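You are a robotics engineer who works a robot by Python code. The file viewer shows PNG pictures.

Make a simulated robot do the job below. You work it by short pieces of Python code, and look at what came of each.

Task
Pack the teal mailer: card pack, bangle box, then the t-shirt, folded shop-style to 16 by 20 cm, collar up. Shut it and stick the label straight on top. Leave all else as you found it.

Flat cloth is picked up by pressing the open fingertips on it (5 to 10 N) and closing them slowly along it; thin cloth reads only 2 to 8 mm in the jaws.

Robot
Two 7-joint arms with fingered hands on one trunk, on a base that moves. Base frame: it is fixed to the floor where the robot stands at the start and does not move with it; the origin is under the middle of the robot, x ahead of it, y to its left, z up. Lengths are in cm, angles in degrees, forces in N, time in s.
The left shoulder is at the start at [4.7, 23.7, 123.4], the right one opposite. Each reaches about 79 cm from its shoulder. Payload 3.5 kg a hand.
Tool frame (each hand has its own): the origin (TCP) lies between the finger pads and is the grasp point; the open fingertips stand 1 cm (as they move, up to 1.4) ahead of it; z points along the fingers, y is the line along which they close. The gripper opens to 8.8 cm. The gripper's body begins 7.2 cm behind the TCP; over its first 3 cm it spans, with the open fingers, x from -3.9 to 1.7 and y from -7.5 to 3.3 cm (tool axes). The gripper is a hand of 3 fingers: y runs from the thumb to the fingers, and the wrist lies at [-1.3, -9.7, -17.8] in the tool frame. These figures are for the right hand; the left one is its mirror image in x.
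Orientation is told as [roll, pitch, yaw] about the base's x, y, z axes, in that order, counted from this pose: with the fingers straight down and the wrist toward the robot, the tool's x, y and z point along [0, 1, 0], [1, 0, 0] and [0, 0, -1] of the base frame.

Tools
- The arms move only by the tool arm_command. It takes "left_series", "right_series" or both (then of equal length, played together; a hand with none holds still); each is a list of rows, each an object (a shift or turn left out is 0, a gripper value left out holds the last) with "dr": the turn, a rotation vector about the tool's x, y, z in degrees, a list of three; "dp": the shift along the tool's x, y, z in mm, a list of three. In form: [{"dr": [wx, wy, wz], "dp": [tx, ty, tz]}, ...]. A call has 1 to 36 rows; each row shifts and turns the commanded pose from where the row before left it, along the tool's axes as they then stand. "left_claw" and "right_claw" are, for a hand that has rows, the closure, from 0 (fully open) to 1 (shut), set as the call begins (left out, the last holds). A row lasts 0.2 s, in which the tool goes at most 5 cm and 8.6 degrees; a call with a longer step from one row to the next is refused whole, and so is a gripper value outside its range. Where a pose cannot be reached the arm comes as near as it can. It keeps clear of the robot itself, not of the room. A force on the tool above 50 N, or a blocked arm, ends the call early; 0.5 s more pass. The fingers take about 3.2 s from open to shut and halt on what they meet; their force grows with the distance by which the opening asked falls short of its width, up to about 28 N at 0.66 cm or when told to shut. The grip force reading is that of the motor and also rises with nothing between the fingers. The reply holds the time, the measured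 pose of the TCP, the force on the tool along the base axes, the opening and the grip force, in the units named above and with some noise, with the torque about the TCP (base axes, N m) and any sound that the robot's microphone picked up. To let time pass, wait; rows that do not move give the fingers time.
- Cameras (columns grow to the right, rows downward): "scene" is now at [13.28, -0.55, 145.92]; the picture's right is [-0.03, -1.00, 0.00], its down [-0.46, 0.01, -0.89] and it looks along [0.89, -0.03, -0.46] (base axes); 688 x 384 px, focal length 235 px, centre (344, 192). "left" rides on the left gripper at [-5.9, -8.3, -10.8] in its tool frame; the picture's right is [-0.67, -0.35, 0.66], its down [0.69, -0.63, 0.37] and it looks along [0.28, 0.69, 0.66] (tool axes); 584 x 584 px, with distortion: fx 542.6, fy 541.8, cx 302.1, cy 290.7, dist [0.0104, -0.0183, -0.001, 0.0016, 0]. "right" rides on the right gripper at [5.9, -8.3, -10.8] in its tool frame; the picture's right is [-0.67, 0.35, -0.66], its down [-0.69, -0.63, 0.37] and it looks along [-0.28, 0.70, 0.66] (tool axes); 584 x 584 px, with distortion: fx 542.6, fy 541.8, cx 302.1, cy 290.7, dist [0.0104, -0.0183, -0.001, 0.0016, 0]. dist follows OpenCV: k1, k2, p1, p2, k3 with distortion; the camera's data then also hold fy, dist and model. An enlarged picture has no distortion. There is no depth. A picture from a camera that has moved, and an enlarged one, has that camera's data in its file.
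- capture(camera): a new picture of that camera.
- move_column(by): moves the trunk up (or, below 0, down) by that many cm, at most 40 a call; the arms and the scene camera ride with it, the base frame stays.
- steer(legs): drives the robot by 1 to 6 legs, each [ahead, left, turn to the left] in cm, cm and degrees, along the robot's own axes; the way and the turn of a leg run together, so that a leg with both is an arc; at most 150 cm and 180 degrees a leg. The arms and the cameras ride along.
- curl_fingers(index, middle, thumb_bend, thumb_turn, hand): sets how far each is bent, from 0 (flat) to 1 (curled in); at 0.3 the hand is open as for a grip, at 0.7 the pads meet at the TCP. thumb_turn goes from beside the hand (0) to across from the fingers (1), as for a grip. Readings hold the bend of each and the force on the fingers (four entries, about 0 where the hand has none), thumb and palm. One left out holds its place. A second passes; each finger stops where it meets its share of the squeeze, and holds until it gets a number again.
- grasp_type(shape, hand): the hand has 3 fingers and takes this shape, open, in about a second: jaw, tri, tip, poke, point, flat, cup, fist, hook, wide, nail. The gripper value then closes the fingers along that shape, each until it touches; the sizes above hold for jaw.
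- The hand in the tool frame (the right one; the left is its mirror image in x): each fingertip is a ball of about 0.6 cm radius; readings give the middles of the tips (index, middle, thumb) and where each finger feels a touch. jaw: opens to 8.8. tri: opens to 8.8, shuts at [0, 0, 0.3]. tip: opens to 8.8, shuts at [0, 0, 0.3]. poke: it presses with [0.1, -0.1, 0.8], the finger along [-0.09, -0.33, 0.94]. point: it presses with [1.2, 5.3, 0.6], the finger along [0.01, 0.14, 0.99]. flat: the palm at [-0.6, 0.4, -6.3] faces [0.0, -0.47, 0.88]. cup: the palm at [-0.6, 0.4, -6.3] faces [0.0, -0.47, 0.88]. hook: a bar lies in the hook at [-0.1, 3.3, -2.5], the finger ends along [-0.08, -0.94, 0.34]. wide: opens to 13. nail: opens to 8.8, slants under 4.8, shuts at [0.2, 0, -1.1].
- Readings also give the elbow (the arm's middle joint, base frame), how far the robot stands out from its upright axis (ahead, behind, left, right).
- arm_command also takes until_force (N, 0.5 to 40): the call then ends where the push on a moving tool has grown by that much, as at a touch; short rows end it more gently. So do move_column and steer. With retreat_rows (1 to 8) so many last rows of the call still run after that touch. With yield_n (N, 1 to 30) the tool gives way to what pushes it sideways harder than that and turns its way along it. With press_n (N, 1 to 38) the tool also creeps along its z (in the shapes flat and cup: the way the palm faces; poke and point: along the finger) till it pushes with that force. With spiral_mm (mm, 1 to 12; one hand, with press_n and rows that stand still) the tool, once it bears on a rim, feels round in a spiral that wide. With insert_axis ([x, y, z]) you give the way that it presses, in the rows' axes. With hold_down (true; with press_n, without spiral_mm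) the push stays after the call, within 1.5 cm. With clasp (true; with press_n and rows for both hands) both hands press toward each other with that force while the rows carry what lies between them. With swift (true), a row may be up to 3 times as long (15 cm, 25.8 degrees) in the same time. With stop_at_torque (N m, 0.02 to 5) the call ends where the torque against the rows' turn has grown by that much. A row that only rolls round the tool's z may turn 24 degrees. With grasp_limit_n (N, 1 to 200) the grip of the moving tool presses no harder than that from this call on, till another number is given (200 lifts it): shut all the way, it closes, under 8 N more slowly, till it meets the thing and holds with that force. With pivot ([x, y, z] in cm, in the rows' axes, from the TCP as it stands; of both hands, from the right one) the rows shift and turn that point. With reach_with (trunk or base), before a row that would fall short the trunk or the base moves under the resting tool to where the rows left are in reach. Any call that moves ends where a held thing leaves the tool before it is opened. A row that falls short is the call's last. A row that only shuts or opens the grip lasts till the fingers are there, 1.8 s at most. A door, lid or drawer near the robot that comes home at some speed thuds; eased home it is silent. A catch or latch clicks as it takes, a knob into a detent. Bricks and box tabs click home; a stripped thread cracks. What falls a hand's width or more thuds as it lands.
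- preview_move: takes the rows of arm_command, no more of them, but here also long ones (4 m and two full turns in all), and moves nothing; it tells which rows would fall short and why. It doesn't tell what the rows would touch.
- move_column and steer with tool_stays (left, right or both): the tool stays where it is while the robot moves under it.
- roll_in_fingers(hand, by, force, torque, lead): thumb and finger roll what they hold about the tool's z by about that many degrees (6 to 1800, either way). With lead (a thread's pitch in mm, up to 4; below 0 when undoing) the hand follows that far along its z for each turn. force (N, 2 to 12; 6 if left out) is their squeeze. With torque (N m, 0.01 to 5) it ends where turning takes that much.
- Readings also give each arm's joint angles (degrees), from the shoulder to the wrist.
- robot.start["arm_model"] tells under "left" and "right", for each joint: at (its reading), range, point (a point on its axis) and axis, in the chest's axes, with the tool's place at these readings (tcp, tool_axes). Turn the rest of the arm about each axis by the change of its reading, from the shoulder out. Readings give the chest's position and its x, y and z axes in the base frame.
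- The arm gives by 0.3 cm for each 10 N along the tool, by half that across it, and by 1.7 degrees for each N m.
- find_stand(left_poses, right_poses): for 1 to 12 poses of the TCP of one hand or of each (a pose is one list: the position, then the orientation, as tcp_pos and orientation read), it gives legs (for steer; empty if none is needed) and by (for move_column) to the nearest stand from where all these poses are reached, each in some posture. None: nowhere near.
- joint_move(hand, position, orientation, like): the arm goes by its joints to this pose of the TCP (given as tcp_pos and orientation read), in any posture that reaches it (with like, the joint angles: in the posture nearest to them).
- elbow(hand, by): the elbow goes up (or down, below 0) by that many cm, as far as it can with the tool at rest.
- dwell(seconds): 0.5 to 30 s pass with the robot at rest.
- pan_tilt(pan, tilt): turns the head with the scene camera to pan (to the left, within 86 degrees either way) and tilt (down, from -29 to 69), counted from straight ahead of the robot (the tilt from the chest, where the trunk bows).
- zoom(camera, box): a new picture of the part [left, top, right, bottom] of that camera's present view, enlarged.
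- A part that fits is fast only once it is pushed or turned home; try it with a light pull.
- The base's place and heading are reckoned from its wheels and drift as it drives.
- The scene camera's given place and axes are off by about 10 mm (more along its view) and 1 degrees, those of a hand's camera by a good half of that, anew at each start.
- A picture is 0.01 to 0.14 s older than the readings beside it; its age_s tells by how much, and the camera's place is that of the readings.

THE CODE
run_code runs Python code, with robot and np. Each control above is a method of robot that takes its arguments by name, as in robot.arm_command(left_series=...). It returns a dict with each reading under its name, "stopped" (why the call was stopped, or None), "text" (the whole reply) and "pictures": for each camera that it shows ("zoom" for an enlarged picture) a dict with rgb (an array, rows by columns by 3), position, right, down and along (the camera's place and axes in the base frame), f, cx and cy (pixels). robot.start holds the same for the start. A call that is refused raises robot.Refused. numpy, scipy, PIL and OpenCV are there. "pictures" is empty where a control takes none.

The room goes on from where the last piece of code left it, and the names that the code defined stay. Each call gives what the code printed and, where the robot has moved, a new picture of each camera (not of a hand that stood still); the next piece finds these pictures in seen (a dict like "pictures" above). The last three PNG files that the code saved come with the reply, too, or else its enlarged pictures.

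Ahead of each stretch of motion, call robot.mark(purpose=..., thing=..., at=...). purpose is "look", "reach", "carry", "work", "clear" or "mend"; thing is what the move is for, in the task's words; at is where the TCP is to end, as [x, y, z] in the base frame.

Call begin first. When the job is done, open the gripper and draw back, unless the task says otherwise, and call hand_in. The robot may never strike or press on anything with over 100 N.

Request:
begin()

```text
The code runs in /workdir/runs/start0.
time: 0.0
left_tcp_pos: [28.07, -0.59, 90.25]
left_orientation: [0.2, 0.0, 0.1]
left_wrist_force: [0.0, 0.0, 0.0]
left_wrist_torque: [0.0, 0.0, 0.0]
left_width: 8.77
left_gripper_force: 0.1
left_shape: jaw
left_bend: [0.3, 0.3, 0.3, 0.97]
left_finger forces: [0.1, 0.1, 0.0, 0.0, 0.1, 0.0]
left_fingertips: [[-0.46, 4.91, 0.21], [0.93, 5.04, 0.28], [0.0, -5.0, 0.15]]
left_joint angles: [60.8, 20.3, -87.9, 128.6, 142.7, 144.9, -126.5]
left_elbow: [30.2, 26.9, 107.4]
right_tcp_pos: [44.41, -34.23, 90.84]
right_orientation: [0.0, 0.1, 0.0]
right_wrist_force: [0.0, 0.0, 0.0]
right_wrist_torque: [0.0, 0.0, 0.0]
right_width: 8.77
right_gripper_force: 0.1
right_shape: jaw
right_bend: [0.3, 0.3, 0.3, 0.97]
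right_finger forces: [0.1, 0.0, 0.0, 0.0, 0.0, 0.0]
right_fingertips: [[0.48, 4.87, 0.21], [-0.96, 4.99, 0.31], [-0.03, -4.97, 0.07]]
right_joint angles: [16.5, 69.3, -27.3, 116.5, 58.7, -69.4, 66.2]
right_elbow: [10.8, -51.3, 111.7]
trunk travel left (down, up): [-30.3, 15.2]
robot x, y, heading: [0.1, 0.09, -0.0]
stands out: [51.0, 23.0, 34.0, 59.0]
chest position: [-0.87, -0.16, 122.71]
chest axes: [[0.9979, 0.0001, -0.0647], [0.0, 1.0, 0.0013], [0.0647, -0.0013, 0.9979]]
head pan, tilt: [-1.9, 23.8]
at 0 s; pictures: scene, right, left
```

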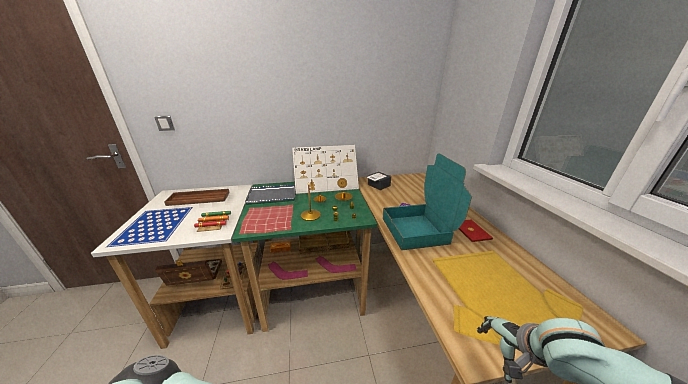

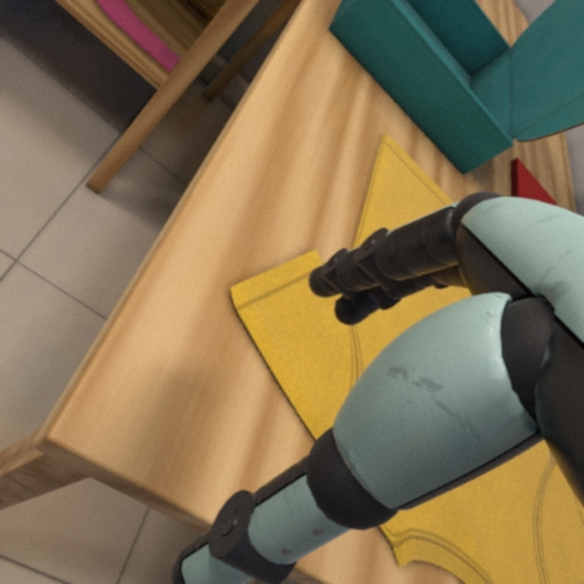

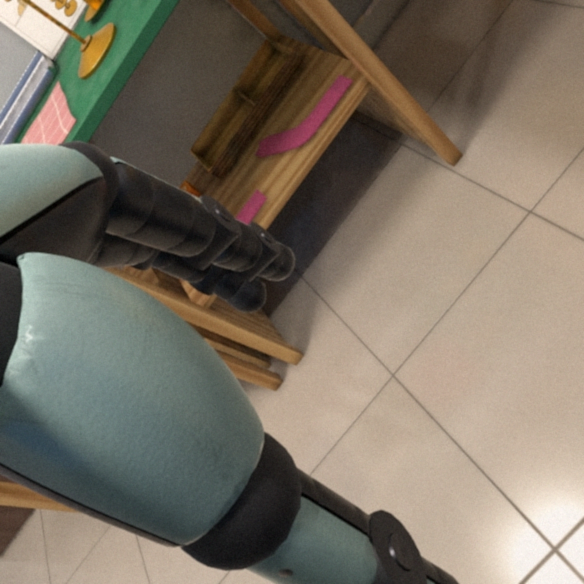

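```python
import json
print(robot.start.keys())
for k,v in robot.start.items():
    if k not in('pictures','text'): print(k, v)
for k,p in robot.start['pictures'].items():
    print(k,{a:b for a,b in p.items() if a!='rgb'})
from PIL import Image
z1=robot.zoom(camera='scene',box=[350,130,530,270])
z2=robot.zoom(camera='scene',box=[400,230,660,384])
Image.fromarray(z1['pictures']['zoom']['rgb']).save('z1.png')
Image.fromarray(z2['pictures']['zoom']['rgb']).save('z2.png')
print({a:b for a,b in z1['pictures']['zoom'].items() if a!='rgb'}, z1['pictures']['zoom']['rgb'].shape)
```

```text
dict_keys(['stopped', 'text', 'time', 'left_tcp_pos', 'left_orientation', 'left_wrist_force', 'left_wrist_torque', 'left_width', 'left_gripper_force', 'left_shape', 'left_bend', 'left_finger forces', 'left_fingertips', 'left_joint angles', 'left_elbow', 'right_tcp_pos', 'right_orientation', 'right_wrist_force', 'right_wrist_torque', 'right_width', 'right_gripper_force', 'right_shape', 'right_bend', 'right_finger forces', 'right_fingertips', 'right_joint angles', 'right_elbow', 'trunk travel left (down, up)', 'robot x, y, heading', 'stands out', 'chest position', 'chest axes', 'head pan, tilt', 'pictures', 'arm_model'])
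stopped None
time 0.0
left_tcp_pos [28.07, -0.59, 90.25]
left_orientation [0.2, 0.0, 0.1]
left_wrist_force [0.0, 0.0, 0.0]
left_wrist_torque [0.0, 0.0, 0.0]
left_width 8.77
left_gripper_force 0.1
left_shape jaw
left_bend [0.3, 0.3, 0.3, 0.97]
left_finger forces [0.1, 0.1, 0.0, 0.0, 0.1, 0.0]
left_fingertips [[-0.46, 4.91, 0.21], [0.93, 5.04, 0.28], [0.0, -5.0, 0.15]]
left_joint angles [60.8, 20.3, -87.9, 128.6, 142.7, 144.9, -126.5]
left_elbow [30.2, 26.9, 107.4]
right_tcp_pos [44.41, -34.23, 90.84]
right_orientation [0.0, 0.1, 0.0]
right_wrist_force [0.0, 0.0, 0.0]
right_wrist_torque [0.0, 0.0, 0.0]
right_width 8.77
right_gripper_force 0.1
right_shape jaw
right_bend [0.3, 0.3, 0.3, 0.97]
right_finger forces [0.1, 0.0, 0.0, 0.0, 0.0, 0.0]
right_fingertips [[0.48, 4.87, 0.21], [-0.96, 4.99, 0.31], [-0.03, -4.97, 0.07]]
right_joint angles [16.5, 69.3, -27.3, 116.5, 58.7, -69.4, 66.2]
right_elbow [10.8, -51.3, 111.7]
trunk travel left (down, up) [-30.3, 15.2]
robot x, y, heading [0.1, 0.09, -0.0]
stands out [51.0, 23.0, 34.0, 59.0]
chest position [-0.87, -0.16, 122.71]
chest axes [[0.9979, 0.0001, -0.0647], [0.0, 1.0, 0.0013], [0.0647, -0.0013, 0.9979]]
head pan, tilt [-1.9, 23.8]
arm_model {'left': {'at': [60.79, 20.28, -87.87, 128.56, 142.67, 144.95, -126.48], 'range': [[-66.0, 170.0], [-23.0, 147.0], [-147.0, 147.0], [2.0, 144.0], [-164.0, 164.0], [-164.0, 164.0], [-172.0, 172.0]], 'point': [[3.76, 17.47, 0.09], [5.5, 23.9, 1.05], [13.38, 25.66, -3.0], [31.96, 27.01, -13.27], [29.54, 17.79, -14.31], [19.97, 0.9, -13.25], [23.56, 0.91, -17.41]], 'axis': [[0.0005, -0.9557, -0.2942], [0.4864, -0.2569, 0.8351], [-0.8724, -0.1949, 0.4482], [-0.4843, 0.2216, -0.8464], [0.4924, 0.8687, -0.0544], [0.2, 0.5146, 0.8338], [-0.6532, -0.001, 0.7572]], 'slides': [False, False, False,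 False, False, False, False], 'tcp': [30.81, -0.35, -30.35], 'tool_axes': [[-0.001, 1.0, 0.0005], [0.9978, 0.001, 0.066], [0.066, 0.0005, -0.9978]]}, 'right': {'at': [16.45, 69.32, -27.32, 116.47, 58.69, -69.45, 66.23], 'range': [[-66.0, 170.0], [-23.0, 147.0], [-147.0, 147.0], [2.0, 144.0], [-164.0, 164.0], [-164.0, 164.0], [-172.0, 172.0]], 'point': [[3.76, -17.14, 0.13], [4.32, -23.85, 0.22], [5.9, -32.24, -2.74], [12.33, -51.12, -10.14], [21.12, -47.46, -11.3], [36.23, -35.22, -11.48], [39.82, -35.23, -15.64]], 'axis': [[-0.0006, -0.9549, 0.2968], [-0.9586, -0.084, -0.2723], [0.1744, -0.9286, -0.3275], [0.2398, -0.2825, 0.9288], [0.7772, 0.6292, -0.0092], [0.9271, -0.3481, 0.1393], [0.6528, -0.0014, -0.7575]], 'slides': [False, False, False, False, False, False, False], 'tcp': [47.06, -33.99, -28.59], 'tool_axes': [[-0.0006, 1.0, -0.0024], [0.9979, 0.0008, 0.0655], [0.0655, -0.0023, -0.9979]]}}
scene {'position': array([ 13.28,  -0.55, 145.92]), 'right': array([-3.330e-02, -9.994e-01,  8.000e-04]), 'down': array([-0.4609,  0.0146, -0.8873]), 'along': array([ 0.8868, -0.03  , -0.4612]), 'f': 234.9, 'cx': 344.0, 'cy': 192.0, 'age_s': 0.03}
right {'position': array([ 36.05, -28.33, 101.69]), 'right': array([ 0.3489, -0.6698,  0.6554]), 'down': array([-0.6292, -0.6858, -0.3659]), 'along': array([ 0.6945, -0.2847, -0.6607]), 'f': 542.6, 'cx': 302.1, 'cy': 290.7, 'fy': 541.8, 'dist': array([ 0.0104, -0.0183, -0.001 ,  0.0016,  0.    ]), 'model': 'radial', 'age_s': 0.035}
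left {'position': array([ 19.73,  -6.44, 101.13]), 'right': array([-0.3479, -0.668 , -0.6577]), 'down': array([-0.6296,  0.6863, -0.364 ]), 'along': array([ 0.6946,  0.2875, -0.6594]), 'f': 542.6, 'cx': 302.1, 'cy': 290.7, 'fy': 541.8, 'dist': array([ 0.0104, -0.0183, -0.001 ,  0.0016,  0.    ]), 'model': 'radial', 'age_s': 0.048}
{'position': array([ 13.28,  -0.55, 145.92]), 'right': array([-3.330e-02, -9.994e-01,  8.000e-04]), 'down': array([-0.4609,  0.0146, -0.8873]), 'along': array([ 0.8868, -0.03  , -0.4612]), 'f': 644.4, 'cx': 80.7, 'cy': 170.1, 'age_s': 0.03} (384, 688, 3)
at 0 s; pictures: z1.png, z2.png
```

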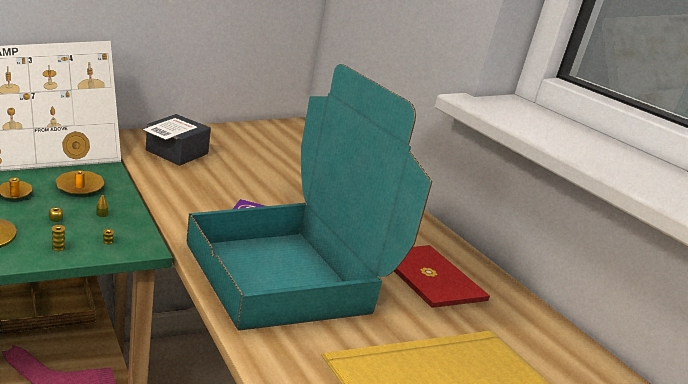

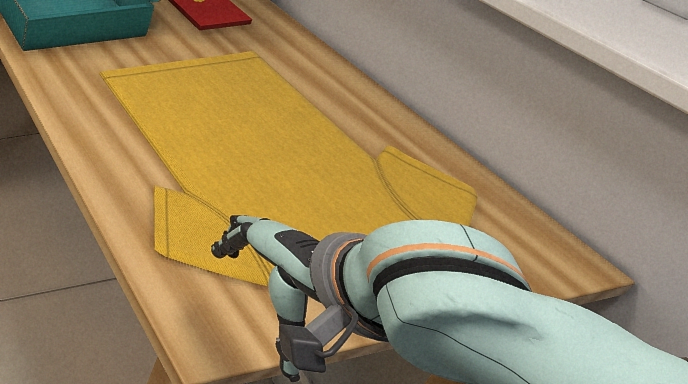

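```python
import cv2
def ray(p,u,v):
    if 'dist' in p and p.get('dist') is not None:
        K=np.array([[p['f'],0,p['cx']],[0,p.get('fy',p['f']),p['cy']],[0,0,1]])
        x,y=cv2.undistortPoints(np.array([[[u,v]]],float),K,np.array(p['dist'],float))[0,0]
    else:
        x=(u-p['cx'])/p['f']; y=(v-p['cy'])/p['f']
    d=np.array(p['along'])+x*np.array(p['right'])+y*np.array(p['down'])
    return np.array(p['position'],float),d/np.linalg.norm(d)
def onz(p,u,v,z):
    o,d=ray(p,u,v); return o+d*(z-o[2])/d[2]
def tri(*obs):
    A=np.zeros((3,3));b=np.zeros(3);rs=[]
    for p,u,v in obs:
        o,d=ray(p,u,v);M=np.eye(3)-np.outer(d,d);A+=M;b+=M@o;rs.append((o,M))
    X=np.linalg.solve(A,b)
    return X,[float(np.linalg.norm(M@(X-o))) for o,M in rs]
def proj(p,X):
    X=np.atleast_2d(np.array(X,float))-np.array(p['position'])
    c=np.stack([X@np.array(p['right']),X@np.array(p['down']),X@np.array(p['along'])],1)
    K=np.array([[p['f'],0,p['cx']],[0,p.get('fy',p['f']),p['cy']],[0,0,1]])
    d=np.array(p['dist'],float) if 'dist' in p else np.zeros(5)
    return cv2.projectPoints(c,np.zeros(3),np.zeros(3),K,d)[0][:,0]
def zoom(cam,box,name=None):
    z=robot.zoom(camera=cam,box=box)['pictures']['zoom']
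    if name: Image.fromarray(z['rgb']).save(name)
    return z
np.set_printoptions(precision=2,suppress=True)
P0=robot.start['pictures']
Z1=z1['pictures']['zoom'];Z2=z2['pictures']['zoom']
print(tri((Z2,155,187),(P0['right'],317,251)))
print(tri((Z2,154,258),(P0['right'],230,288)))
print(tri((Z2,102,72),(P0['right'],385,133)))
print(tri((Z1,239,329),(P0['right'],331,31)))
print(tri((Z1,374,313),(P0['right'],465,173)))
za=zoom('scene',[355,160,415,200],'z1.png')
zb=zoom('scene',[375,185,505,260],'z2.png')
zc=zoom('scene',[410,145,490,215],'z3.png')
```

```text
(array([ 60.6 , -36.49,  81.4 ]), [0.17151711917610132, 0.1715171191760773])
(array([ 52.08, -32.64,  82.22]), [0.9231158998699381, 0.9231158998699316])
(array([ 82.49, -37.96,  79.22]), [0.33857829192346983, 0.3385782919234676])
(array([ 90.22, -27.91,  77.56]), [0.015697384810717533, 0.015697384810708433])
(array([ 90.83, -48.56,  79.39]), [0.5798625660096169, 0.579862566009632])
at 0 s; pictures: z1.png, z2.png, z3.png
```

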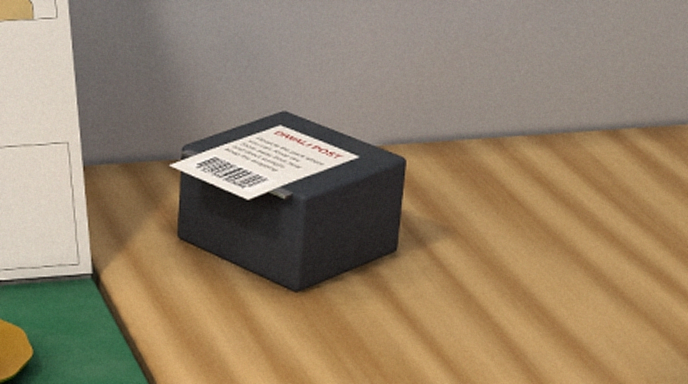

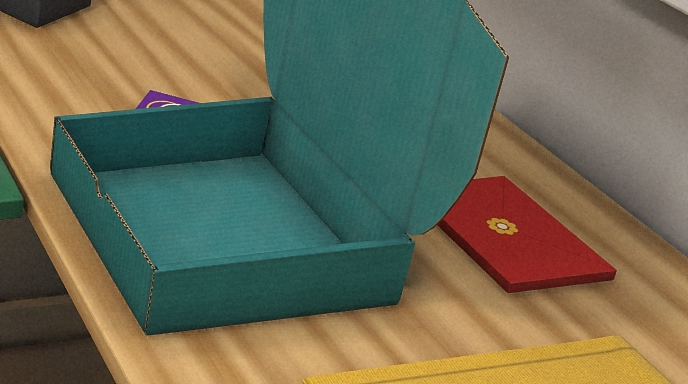

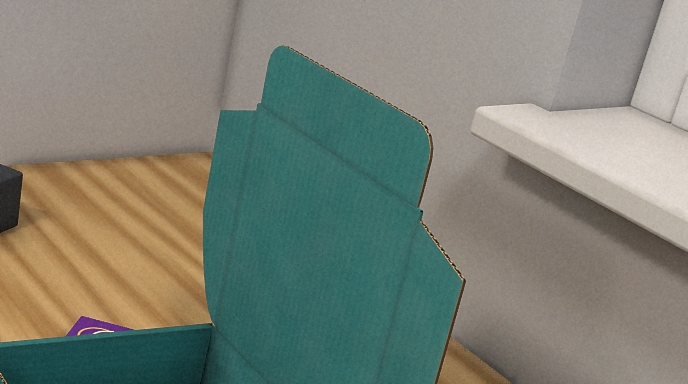

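```python
robot.mark(purpose='look',thing='the table with mailer and t-shirt',at=[44.4,-34.2,90.8])
r=robot.pan_tilt(pan=-35,tilt=38)
print(r['text'])
S1=r['pictures']['scene']
print({a:b for a,b in S1.items() if a!='rgb'})
for nm,(u,v) in dict(tab_near_far=(645,345),tab_front1=(464,383),tab_front_end=(361,177),tab_back_end=(426,173),green_fr=(377,227),green_fl=(232,238),white_fl=(92,254)).items():
    print(nm,onz(P0['scene'],u,v,78))
```

```text
time: 1.4
left_tcp_pos: [28.08, -0.57, 90.22]
left_orientation: [0.2, 0.1, 0.1]
left_wrist_force: [0.0, 0.5, 0.0]
left_wrist_torque: [-0.08, -0.02, -0.1]
left_width: 8.77
left_gripper_force: 0.0
left_shape: jaw
left_bend: [0.3, 0.3, 0.3, 0.97]
left_finger forces: [0.0, 0.0, 0.1, 0.1, 0.1, 0.0]
left_fingertips: [[-0.46, 4.91, 0.21], [0.93, 5.04, 0.28], [0.0, -5.0, 0.15]]
left_joint angles: [60.7, 20.3, -87.8, 128.5, 142.7, 144.9, -126.5]
left_elbow: [30.1, 26.9, 107.4]
right_tcp_pos: [44.42, -34.22, 90.86]
right_orientation: [0.1, 0.1, 0.0]
right_wrist_force: [0.2, -0.3, 0.3]
right_wrist_torque: [0.06, 0.0, 0.01]
right_width: 8.77
right_gripper_force: 0.0
right_shape: jaw
right_bend: [0.3, 0.3, 0.3, 0.97]
right_finger forces: [0.0, 0.0, 0.0, 0.0, 0.0, 0.0]
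right_fingertips: [[0.48, 4.87, 0.21], [-0.96, 4.99, 0.31], [-0.03, -4.97, 0.07]]
right_joint angles: [16.5, 69.3, -27.3, 116.5, 58.8, -69.5, 66.2]
right_elbow: [10.8, -51.3, 111.7]
trunk travel left (down, up): [-30.3, 15.2]
robot x, y, heading: [0.1, 0.09, -0.0]
stands out: [51.0, 23.0, 34.0, 59.0]
chest position: [-0.87, -0.17, 122.71]
chest axes: [[0.9979, 0.0001, -0.0647], [0.0, 1.0, 0.0013], [0.0647, -0.0013, 0.9979]]
head pan, tilt: [-35.0, 38.1]
Traceback (most recent call last):
  File "code3", line 5, in <module>
    S1=r['pictures']['scene']
       ~~~~~~~~~~~~~^^^^^^^^^
KeyError: 'scene'
at 1 s; pictures: scene
```

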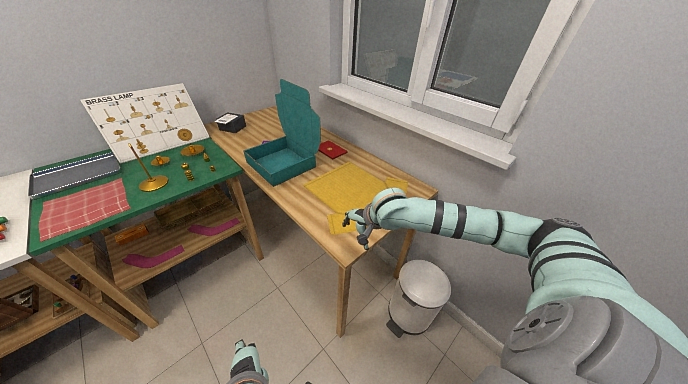

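```python
S1=seen['scene']
print({a:b for a,b in S1.items() if a!='rgb'})
za=zoom('scene',[290,150,460,280],'z1.png')
zb=zoom('scene',[195,80,375,200],'z2.png')
zc=zoom('scene',[200,200,480,360],'z3.png')
for z in (76,78,80):
  print(z)
  for nm,(u,v) in dict(tab_near_far=(645,345),tab_front1=(464,383),tab_front_end=(361,177),tab_back_end=(426,173),green_fr=(377,225),green_fl=(232,237),white_fl=(92,253)).items():
    print(nm,onz(P0['scene'],u,v,z))
```

```text
{'position': array([ 10.54,  -5.82, 143.52]), 'right': array([-0.57, -0.82,  0.04]), 'down': array([-0.55,  0.35, -0.75]), 'along': array([ 0.6 , -0.45, -0.66]), 'f': 234.9, 'cx': 344.0, 'cy': 192.0, 'age_s': 0.047}
76
tab_near_far [ 49.92 -88.18  76.  ]
tab_front1 [ 42.56 -31.82  76.  ]
tab_front_end [171.25 -18.4   76.  ]
tab_back_end [177.22 -68.84  76.  ]
green_fr [110.85 -20.65  76.  ]
green_fl [103.44  49.19  76.  ]
white_fl [ 94.34 105.06  76.  ]
78
tab_near_far [ 48.87 -85.68  78.  ]
tab_front1 [ 41.72 -30.92  78.  ]
tab_front_end [166.73 -17.89  78.  ]
tab_back_end [172.53 -66.88  78.  ]
green_fr [108.06 -20.07  78.  ]
green_fl [100.86  47.77  78.  ]
white_fl [ 92.02 102.04  78.  ]
80
tab_near_far [ 47.82 -83.17  80.  ]
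tab_front1 [ 40.88 -30.03  80.  ]
tab_front_end [162.21 -17.38  80.  ]
tab_back_end [167.84 -64.93  80.  ]
green_fr [105.27 -19.5   80.  ]
green_fl [98.28 46.35 80.  ]
white_fl [89.71 99.02 80.  ]
at 1 s; pictures: z1.png, z2.png, z3.png
```

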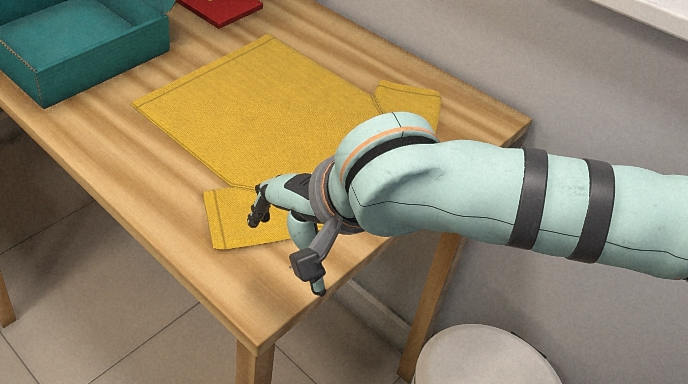

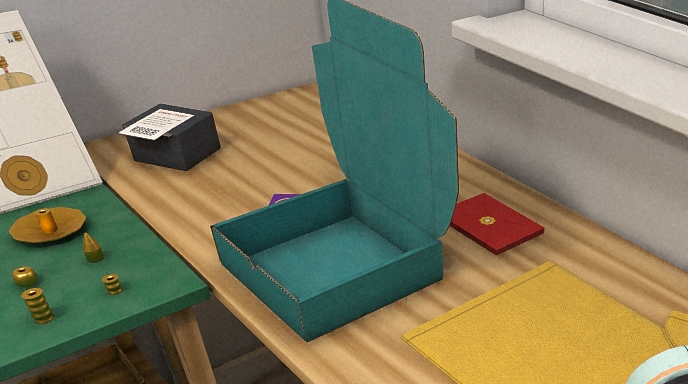

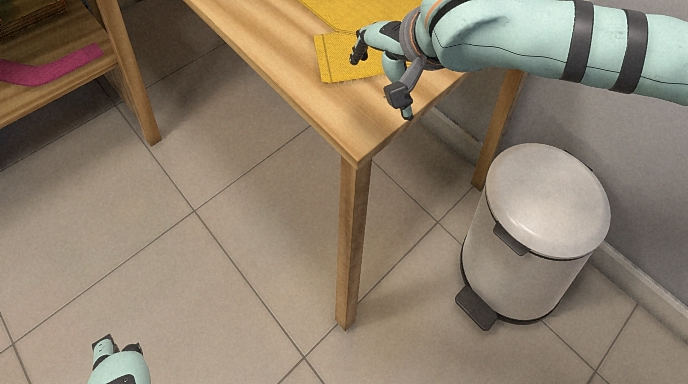

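```python
foot=onz(zc,346,330,0);print(foot)
for z in (74,76,78,80): print(z,onz(zc,358,163,z), onz(za,256,349,z), onz(za,533,119,z), onz(P0['right'],45,436,z))
print(tri((za,256,349),(P0['right'],45,436)))
print(tri((za,204,191),(P0['right'],317,251)))
print(tri((za,213,249),(P0['right'],230,288)))
print(tri((za,132,104),(P0['right'],385,133)))
print(tri((zb,307,340),(P0['right'],331,31)))
print(tri((zb,442,277),(P0['right'],465,173)))
def ortho(p,x0,x1,y0,y1,z,s=5,grid=10):
    # top view as seen by robot facing -y: image right = -x, image up = -y
    W=int((x1-x0)*s);H=int((y1-y0)*s)
    U,V=np.meshgrid(np.arange(W),np.arange(H))
    X=np.stack([x1-U/s,y0+V/s,np.full(U.shape,z)],-1).reshape(-1,3)
    uv=proj(p,X).reshape(H,W,2).astype(np.float32)
    im=cv2.remap(p['rgb'],uv[...,0],uv[...,1],cv2.INTER_CUBIC)
    if grid:
        for x in np.arange(np.ceil(x0/grid)*grid,x1,grid):
            u=int((x1-x)*s);cv2.line(im,(u,0),(u,8),(255,0,0),1);cv2.putText(im,str(int(x)),(u-10,20),0,0.4,(255,0,0),1)
        for y in np.arange(np.ceil(y0/grid)*grid,y1,grid):
            v=int((y-y0)*s);cv2.line(im,(0,v),(8,v),(255,0,0),1);cv2.putText(im,str(int(y)),(10,v+4),0,0.4,(255,0,0),1)
    return im
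Image.fromarray(ortho(S1,20,190,-100,60,78,5)).save('o1.png')
```

```text
[ 44.72 -33.91   0.  ]
74 [ 42.95 -32.26  74.  ] [ 43.   -32.05  74.  ] [ 51.57 -91.37  74.  ] [ 45.36 -32.24  74.  ]
76 [ 42.02 -31.5   76.  ] [ 42.07 -31.29  76.  ] [ 50.39 -88.91  76.  ] [ 44.69 -31.96  76.  ]
78 [ 41.09 -30.74  78.  ] [ 41.13 -30.54  78.  ] [ 49.21 -86.45  78.  ] [ 44.02 -31.67  78.  ]
80 [ 40.16 -29.98  80.  ] [ 40.2  -29.78  80.  ] [ 48.03 -83.99  80.  ] [ 43.35 -31.39  80.  ]
(array([ 45.88, -33.26,  69.8 ]), [0.9634535359127164, 0.9634535359127396])
(array([ 60.75, -36.52,  81.3 ]), [0.16848898194739415, 0.16848898194737386])
(array([ 53.19, -33.08,  81.23]), [0.688752812762555, 0.6887528127625487])
(array([ 82.92, -37.85,  78.83]), [0.08466256254532809, 0.08466256254534082])
(array([ 91.54, -27.81,  76.9 ]), [0.12712186689650673, 0.12712186689650834])
(array([ 92.28, -48.95,  78.66]), [0.39732625477259254, 0.3973262547725771])
at 1 s; pictures: o1.png
```

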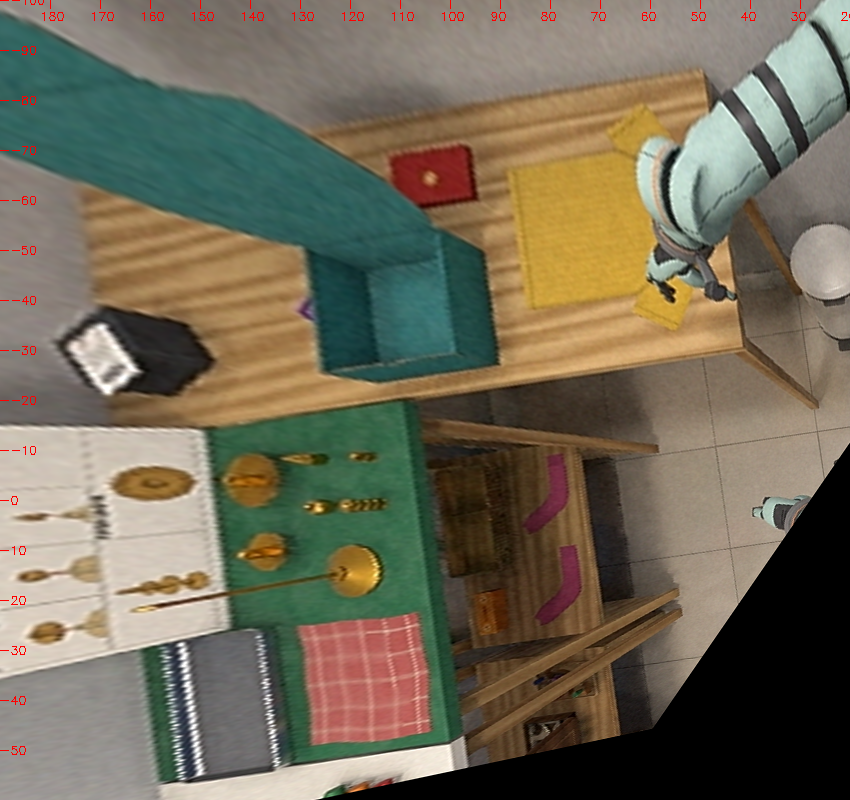

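```python
from scipy.spatial.transform import Rotation as Rot, Slerp
R0=np.array([[0,1,0],[1,0,0],[0,0,-1.]]).T
def o2R(o): return Rot.from_euler('xyz',o,degrees=True).as_matrix()@R0
def R2o(R): return Rot.from_matrix(R@R0.T).as_euler('xyz',degrees=True)
for z in (74,75,76):
  print(z)
  print('card',[onz(zb,u,v,z+1.3) for u,v in [(484,194),(543,229),(497,248)]])
  print('box',[onz(zb,u,v,z) for u,v in [(307,340),(442,277),(220,262)]])
  print('shirt',[onz(za,u,v,z) for u,v in [(132,104),(268,35),(204,191),(213,249),(382,80),(440,92)]])
print('bin',onz(zc,478,328,0),onz(zc,530,322,0),'green leg',onz(zc,152,143,0))
for name,kw in dict(card=dict(right_poses=[[106,-67,77,0,0,-60]]),cardL=dict(left_poses=[[106,-67,77,0,0,-83]]),
   shirt=dict(right_poses=[[58,-80,76,0,0,-83],[55,-35,76,0,0,-83]],left_poses=[[88,-68,76,0,0,-83],[85,-40,76,0,0,-83]]),
   label=dict(left_poses=[[155,-27,83,0,-60,-30]])).items():
    try:
        r=robot.find_stand(**kw);print(name,r['text'])
    except Exception as e: print(name,e)
```

```text
74
card [array([115.49, -71.25,  75.3 ]), array([ 99.93, -73.43,  75.3 ]), array([ 99.09, -63.47,  75.3 ])]
box [array([ 94.94, -28.64,  74.  ]), array([ 98.31, -52.55,  74.  ]), array([120.71, -24.57,  74.  ])]
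shirt [array([ 88.39, -40.34,  74.  ]), array([ 92.69, -69.69,  74.  ]), array([ 66.53, -39.92,  74.  ]), array([ 57.43, -35.58,  74.  ]), array([ 71.86, -78.01,  74.  ]), array([ 64.35, -83.9 ,  74.  ])]
75
card [array([113.95, -70.29,  76.3 ]), array([ 98.62, -72.44,  76.3 ]), array([ 97.79, -62.62,  76.3 ])]
box [array([ 93.72, -28.31,  75.  ]), array([ 97.04, -51.88,  75.  ]), array([119.12, -24.3 ,  75.  ])]
shirt [array([ 87.27, -39.85,  75.  ]), array([ 91.51, -68.77,  75.  ]), array([ 65.72, -39.43,  75.  ]), array([ 56.75, -35.15,  75.  ]), array([ 70.98, -76.97,  75.  ]), array([ 63.58, -82.78,  75.  ])]
76
card [array([112.41, -69.33,  77.3 ]), array([ 97.31, -71.45,  77.3 ]), array([ 96.49, -61.78,  77.3 ])]
box [array([ 92.51, -27.98,  76.  ]), array([ 95.78, -51.2 ,  76.  ]), array([117.54, -24.03,  76.  ])]
shirt [array([ 86.15, -39.35,  76.  ]), array([ 90.33, -67.85,  76.  ]), array([ 64.92, -38.94,  76.  ]), array([ 56.08, -34.72,  76.  ]), array([ 70.1 , -75.93,  76.  ]), array([ 62.8 , -81.65,  76.  ])]
bin [ 28.03 -59.08   0.  ] [ 22.11 -69.96   0.  ] green leg [115.5  -14.85   0.  ]
card legs: [[52.5, -7.5, 0.0]]
by: -20.0
cardL legs: [[67.5, -15.0, 0.0], [0.0, 0.0, -60.0]]
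by: -20.0
shirt legs: [[30.0, -7.5, 0.0], [0.0, 0.0, -60.0]]
by: -30.0
label legs: [[82.5, 0.0, 0.0], [0.0, 0.0, -15.0]]
by: -30.0
at 1 s; pictures: scene
```

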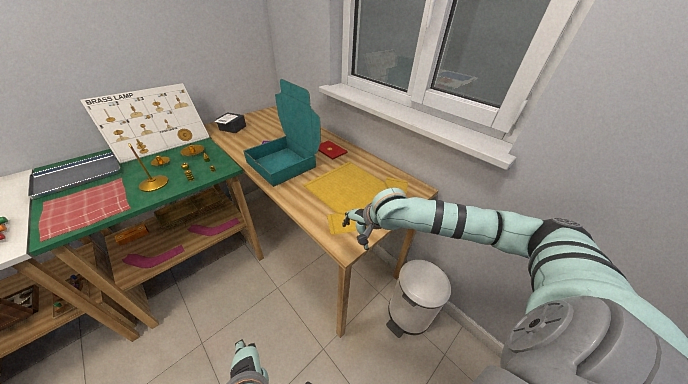

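```python
A_box=zoom('scene',[235,120,350,190]);A_lid=zoom('scene',[240,72,355,140]);A_lab=zoom('scene',[190,95,290,150])
def pose2():
    return last['robot x, y, heading']
def leg_to(x,y,h,cur):
    x0,y0,h0=cur
    th=np.radians(h-h0);c,s=np.cos(np.radians(h0)),np.sin(np.radians(h0))
    D=np.array([c*(x-x0)+s*(y-y0),-s*(x-x0)+c*(y-y0)])
    k=1 if abs(th)<1e-6 else (th/2)/np.sin(th/2)
    c,s=np.cos(-th/2),np.sin(-th/2)
    a=k*np.array([c*D[0]-s*D[1],s*D[0]+c*D[1]])
    return [float(a[0]),float(a[1]),float(h-h0)]
def show(r,hands=('left','right')):
    print('t',r['time'],'stopped',r['stopped'],'base',r['robot x, y, heading'],'chest',r['chest position'],'trunk',r['trunk travel left (down, up)'])
    for h in hands:
        print(h,r[h+'_tcp_pos'],r[h+'_orientation'],'F',r[h+'_wrist_force'],'w',r[h+'_width'],'g',r[h+'_gripper_force'],'ff',r[h+'_finger forces'],'q',r[h+'_joint angles'],'el',r[h+'_elbow'])
leg=leg_to(70,0,-82,[0.1,0.09,0]);print(leg)
robot.mark(purpose='reach',thing='the card pack',at=[42.3,-48.8,90.8])
last=robot.steer(legs=[leg]);show(last)
robot.mark(purpose='look',thing='card pack, bangle box, mailer and t-shirt',at=last['right_tcp_pos'])
last=robot.pan_tilt(pan=15,tilt=48);print(last['text'])
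```

```text
[57.60512984208694, 49.94530425969602, -82.0]
t 5.9 stopped None base [69.56, 0.14, -82.6] chest [69.25, 1.03, 122.71] trunk [-30.3, 15.2]
left [72.61, -27.72, 90.19] [0.2, 0.2, -82.5] F [0.8, -0.6, 0.2] w 8.77 g 0.0 ff [0.0, 0.0, 0.0, 0.0, 0.0, 0.0] q [60.7, 20.3, -87.8, 128.5, 142.8, 144.9, -126.5] el [100.1, -26.1, 107.4]
right [41.37, -48.29, 90.85] [0.1, 0.2, -82.5] F [-0.7, 0.8, -0.2] w 8.77 g 0.0 ff [0.1, 0.0, 0.1, 0.1, 0.1, 0.0] q [16.5, 69.3, -27.3, 116.4, 58.9, -69.5, 66.2] el [20.0, -17.1, 111.7]
time: 7.5
left_tcp_pos: [72.53, -27.67, 90.22]
left_orientation: [0.2, 0.1, -82.5]
left_wrist_force: [0.3, -0.4, 0.4]
left_wrist_torque: [0.28, 0.01, 0.04]
left_width: 8.77
left_gripper_force: 0.1
left_shape: jaw
left_bend: [0.3, 0.3, 0.3, 0.97]
left_finger forces: [0.0, 0.0, 0.0, 0.0, 0.0, 0.0]
left_fingertips: [[-0.46, 4.91, 0.21], [0.93, 5.04, 0.28], [0.0, -5.0, 0.15]]
left_joint angles: [60.7, 20.3, -87.9, 128.5, 142.7, 144.9, -126.5]
left_elbow: [100.0, -26.1, 107.4]
right_tcp_pos: [41.31, -48.23, 90.86]
right_orientation: [0.1, 0.1, -82.5]
right_wrist_force: [-1.1, 0.2, -0.6]
right_wrist_torque: [-0.16, -0.15, 0.08]
right_width: 8.77
right_gripper_force: 0.1
right_shape: jaw
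right_bend: [0.3, 0.3, 0.3, 0.97]
right_finger forces: [0.0, 0.0, 0.0, 0.0, 0.0, 0.0]
right_fingertips: [[0.48, 4.87, 0.21], [-0.96, 4.99, 0.31], [-0.03, -4.97, 0.07]]
right_joint angles: [16.5, 69.4, -27.3, 116.5, 58.8, -69.5, 66.2]
right_elbow: [20.0, -17.1, 111.7]
trunk travel left (down, up): [-30.3, 15.2]
robot x, y, heading: [69.55, 0.14, -82.6]
stands out: [51.0, 26.0, 34.0, 59.0]
chest position: [69.18, 1.1, 122.71]
chest axes: [[0.1297, -0.9894, -0.0647], [0.9915, 0.1299, 0.0014], [0.0071, -0.0643, 0.9979]]
head pan, tilt: [14.9, 47.9]
at 8 s; pictures: scene, right, left, 017_zoom.png, 018_zoom.png, 019_zoom.png
```

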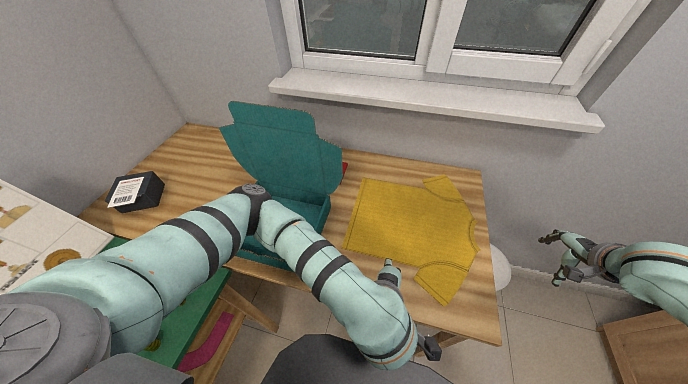

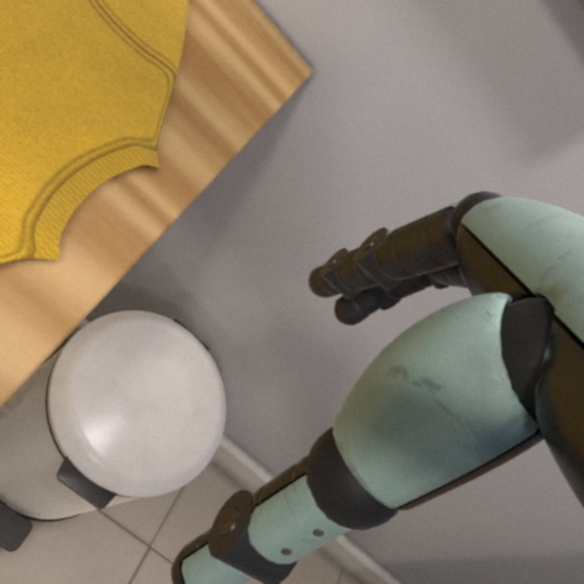

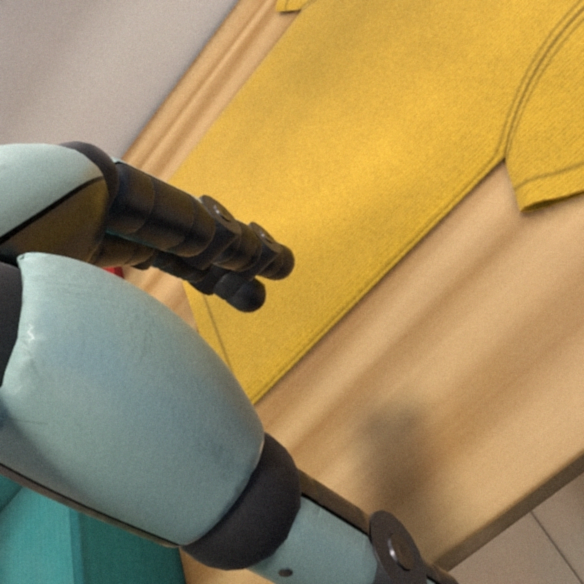

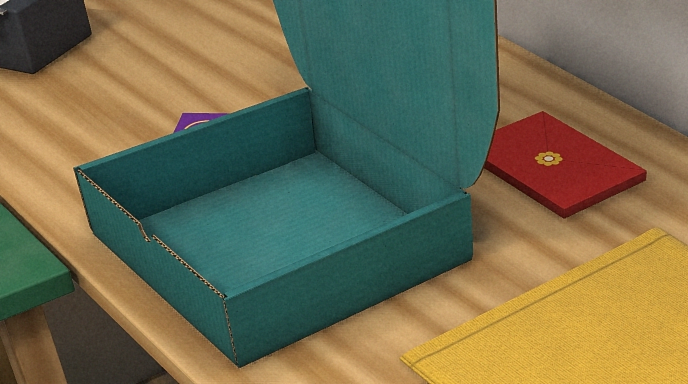

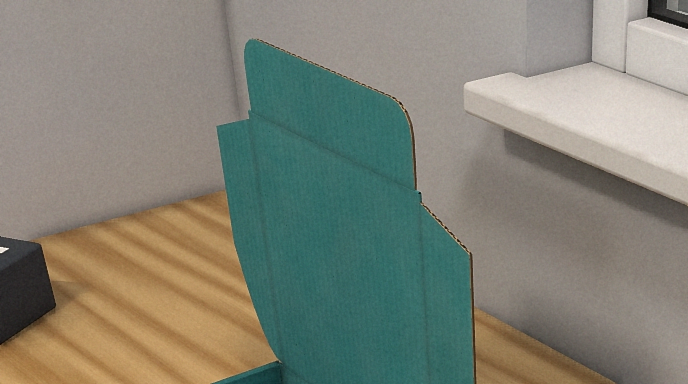

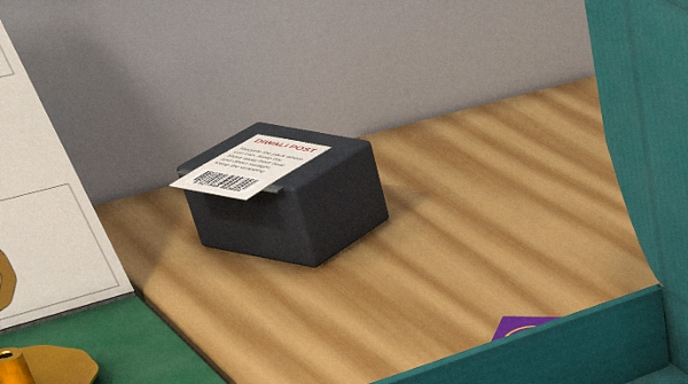

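```python
S2=seen['scene'];R2=seen['right'];L2=seen['left']
print({a:b for a,b in S2.items() if a!='rgb'})
B_sh=zoom('scene',[335,165,505,315],'z1.png')
B_box=zoom('scene',[205,90,375,280],'z2.png')
B_lab=zoom('scene',[85,160,185,225],'z3.png')
```

```text
{'position': array([ 72.98, -10.37, 141.88]), 'right': array([-0.92, -0.38, -0.02]), 'down': array([-0.29,  0.73, -0.62]), 'along': array([ 0.25, -0.57, -0.78]), 'f': 234.9, 'cx': 344.0, 'cy': 192.0, 'age_s': 0.026}
at 8 s; pictures: z1.png, z2.png, z3.png
```

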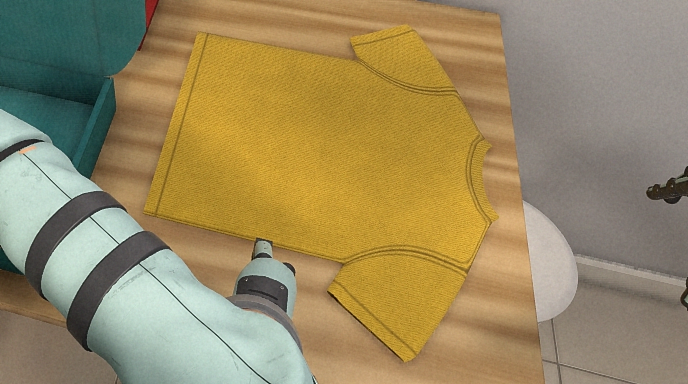

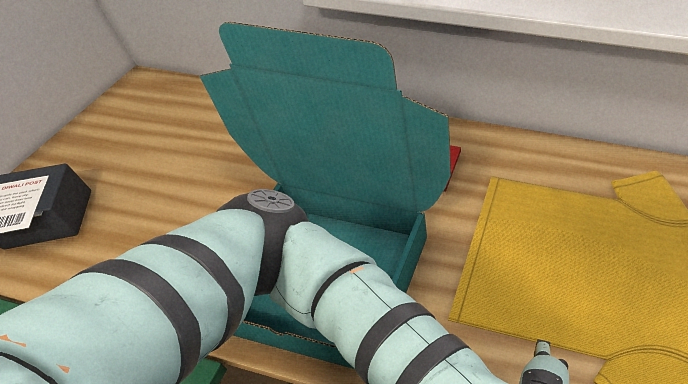

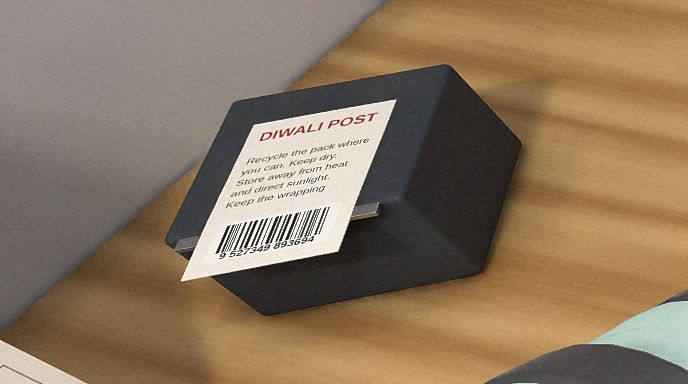

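```python
print('hem near',tri((za,132,104),(B_sh,144,212)))
print('hem far',tri((za,268,35),(B_sh,197,31)))
print('sl near a',tri((za,204,191),(B_sh,328,291)),tri((L2,522,212),(B_sh,328,291)))
print('sl near b',tri((za,213,249),(B_sh,408,362)))
print('sl far a',tri((za,382,80),(B_sh,349,37)))
print('sl far b',tri((za,440,92),(B_sh,408,25)))
print('table far corner',tri((za,533,119),(B_sh,500,15)),tri((R2,313,70),(B_sh,500,15)))
print('collar far',tri((R2,158,167),(B_sh,491,144)),'near',tri((R2,59,260),(B_sh,499,217)))
print('armpit near',tri((L2,505,158),(B_sh,344,264)))
print('lid TL',tri((A_lid,250,112),(B_box,231,64)),'TR',tri((A_lid,420,193),(B_box,401,91)))
print('flapL tip',tri((A_lid,217,126),(B_box,201,75)),'flapR tip',tri((A_lid,471,253),(B_box,449,114)))
print('hinge R',tri((A_box,468,192),(B_box,424,213)),'hinge L',tri((A_box,310,88),(B_box,277,183)))
print('label',tri((A_lab,169,185),(B_lab,181,280)),tri((A_lab,246,200),(B_lab,338,252)),tri((A_lab,331,146),(B_lab,396,99)),tri((A_lab,257,134),(B_lab,253,116)))
print('block base',tri((A_lab,314,267),(B_lab,482,273)),tri((A_lab,388,218),(B_lab,521,146)),tri((A_lab,204,246),(B_lab,265,315)))
Image.fromarray(ortho(B_sh,40,105,-95,-25,75,12,5)).save('o1.png')
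z=zoom('scene',[440,205,495,265],'z1.png')
```

```text
hem near (array([ 86.56, -39.06,  75.48]), [0.4922550077012861, 0.4922550077013016])
hem far (array([ 90.26, -67.74,  76.01]), [0.07956980300646481, 0.07956980300647631])
sl near a (array([ 64.48, -37.94,  76.33]), [0.756445524479074, 0.7564455244790649]) (array([ 65.42, -35.02,  81.22]), [0.2401521886911154, 0.24015218869110305])
sl near b (array([ 55.67, -33.81,  76.46]), [0.6648919256951065, 0.6648919256951044])
sl far a (array([ 69.36, -74.7 ,  76.54]), [0.4652398582219218, 0.4652398582218955])
sl far b (array([ 61.86, -79.9 ,  76.88]), [0.5103440521362622, 0.5103440521362743])
table far corner (array([ 49.61, -86.88,  76.93]), [0.5630801269041439, 0.563080126904118]) (array([ 50.71, -83.5 ,  78.71]), [0.3504187422588912, 0.3504187422588845])
collar far (array([ 50.44, -60.91,  79.07]), [0.22249246254175808, 0.22249246254176275]) near (array([ 49.05, -52.05,  78.87]), [0.7194189420090586, 0.7194189420090465])
armpit near (array([ 64.42, -38.75,  80.32]), [0.29101205587922835, 0.29101205587921036])
lid TL (array([120.88, -48.31, 105.17]), [0.15443696757856964, 0.1544369675785819]) TR (array([ 97.39, -51.3 , 105.48]), [0.08630449856233784, 0.08630449856234394])
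flapL tip (array([126.48, -47.35, 102.57]), [0.2188044003024805, 0.21880440030248274]) flapR tip (array([ 91.45, -52.1 , 102.98]), [0.031631816385518145, 0.03163181638551099])
hinge R (array([ 95.74, -50.99,  82.57]), [0.2721121733123172, 0.2721121733123109]) hinge L (array([122.39, -48.33,  81.28]), [0.13016637916434695, 0.1301663791643592])
label (array([160.9 , -20.72,  80.98]), [0.23151425185332158, 0.23151425185333802]) (array([154.12, -25.28,  81.26]), [0.15900076236562208, 0.15900076236562422]) (array([160.15, -34.32,  81.86]), [0.2853786324211459, 0.2853786324211185]) (array([168.24, -30.17,  81.  ]), [0.5832694410799593, 0.5832694410799476])
block base (array([153.66, -29.04,  74.35]), [0.266027586450419, 0.26602758645043717]) (array([159.54, -37.39,  74.51]), [0.23815490149046134, 0.23815490149046253]) (array([164.6 , -22.19,  73.37]), [0.22894965830629221, 0.22894965830628744])
at 8 s; pictures: o1.png, z1.png
```

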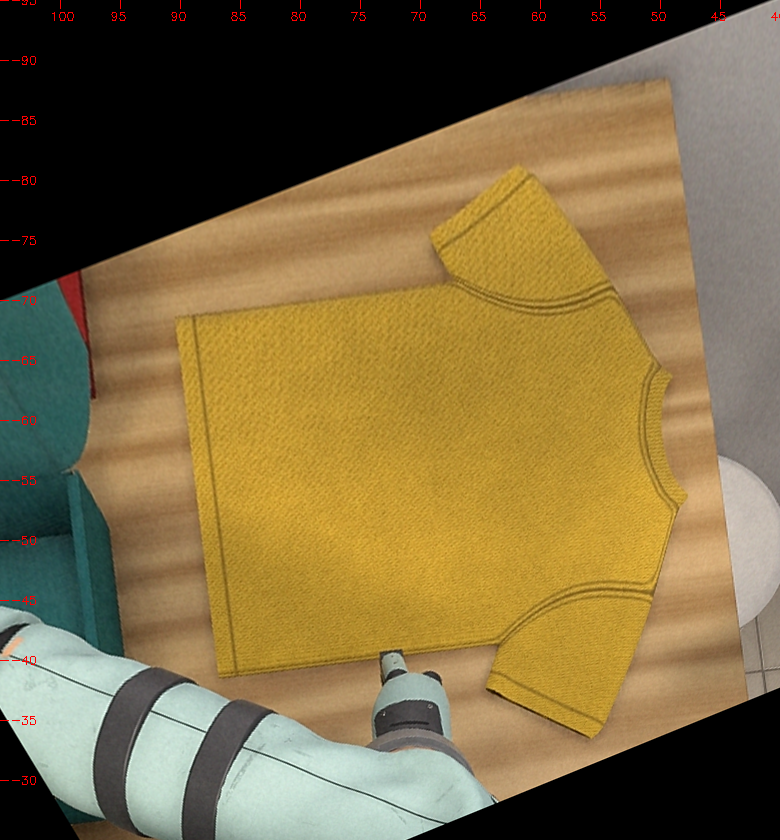

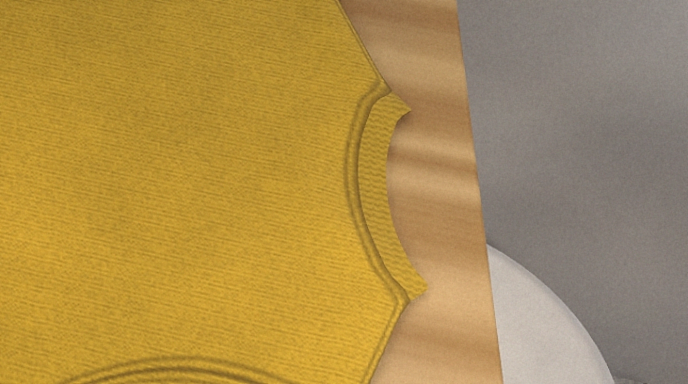

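```python
def tips(r,h):
    R=o2R(r[h+'_orientation']);p=np.array(r[h+'_tcp_pos'])
    return np.array(r[h+'_fingertips'])@R.T+p
def draw(p,pts,name,rad=0.6,s=1):
    im=np.ascontiguousarray(p['rgb'].copy())
    if s!=1: im=cv2.resize(im,None,fx=s,fy=s,interpolation=cv2.INTER_CUBIC)
    for X in np.atleast_2d(pts):
        u,v=proj(p,X)[0];d=(X-np.array(p['position']))@np.array(p['along'])
        if d>0: cv2.circle(im,(int(round(u*s*16)),int(round(v*s*16))),int(rad*p['f']/d*s*16),(255,0,0),1,cv2.LINE_AA,4)
    if name: Image.fromarray(im).save(name)
    return im
print(proj(R2,tips(last,'right')),proj(L2,tips(last,'left')),proj(S2,tips(last,'right')),proj(S2,tips(last,'left')))
zr=zoom('scene',[520,220,620,295]);zl=zoom('scene',[350,245,450,305])
hr=zoom('right',[270,220,410,360]);hl=zoom('left',[190,200,330,340])
a=draw(zr,tips(last,'right'),'z1.png');b=draw(zl,tips(last,'left'),'z2.png')
Image.fromarray(np.hstack([draw(hl,tips(last,'left'),None),draw(hr,tips(last,'right'),None)])).save('z3.png')
print(proj(zr,tips(last,'right')),proj(zl,tips(last,'left')),proj(hl,tips(last,'left')),proj(hr,tips(last,'right')),hl['f'],hr['f'])
print(repr(S2['right']*1000),repr(S2['along']*1000))
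```

```text
[[330.9  272.11]
 [357.57 300.33]
 [203.74 574.13]] [[272.01 273.13]
 [245.88 299.69]
 [403.06 575.01]] [[531.86 232.04]
 [538.09 233.13]
 [545.05 271.48]] [[386.55 263.58]
 [380.51 261.68]
 [377.02 309.22]]
[[148.92  61.63]
 [180.81  67.22]
 [216.44 263.63]] [[257.94 119.  ]
 [219.32 106.8 ]
 [196.98 411.12]] [[ 342.05  304.81]
 [ 233.12  415.63]
 [ 886.43 1563.7 ]] [[ 254.22  217.36]
 [ 365.26  335.1 ]
 [-276.62 1478.21]] 2260.3 2260.3
array([-924.6, -380.5,  -18. ]) array([ 250.1, -570.7, -782.2])
at 8 s; pictures: z1.png, z2.png, z3.png
```

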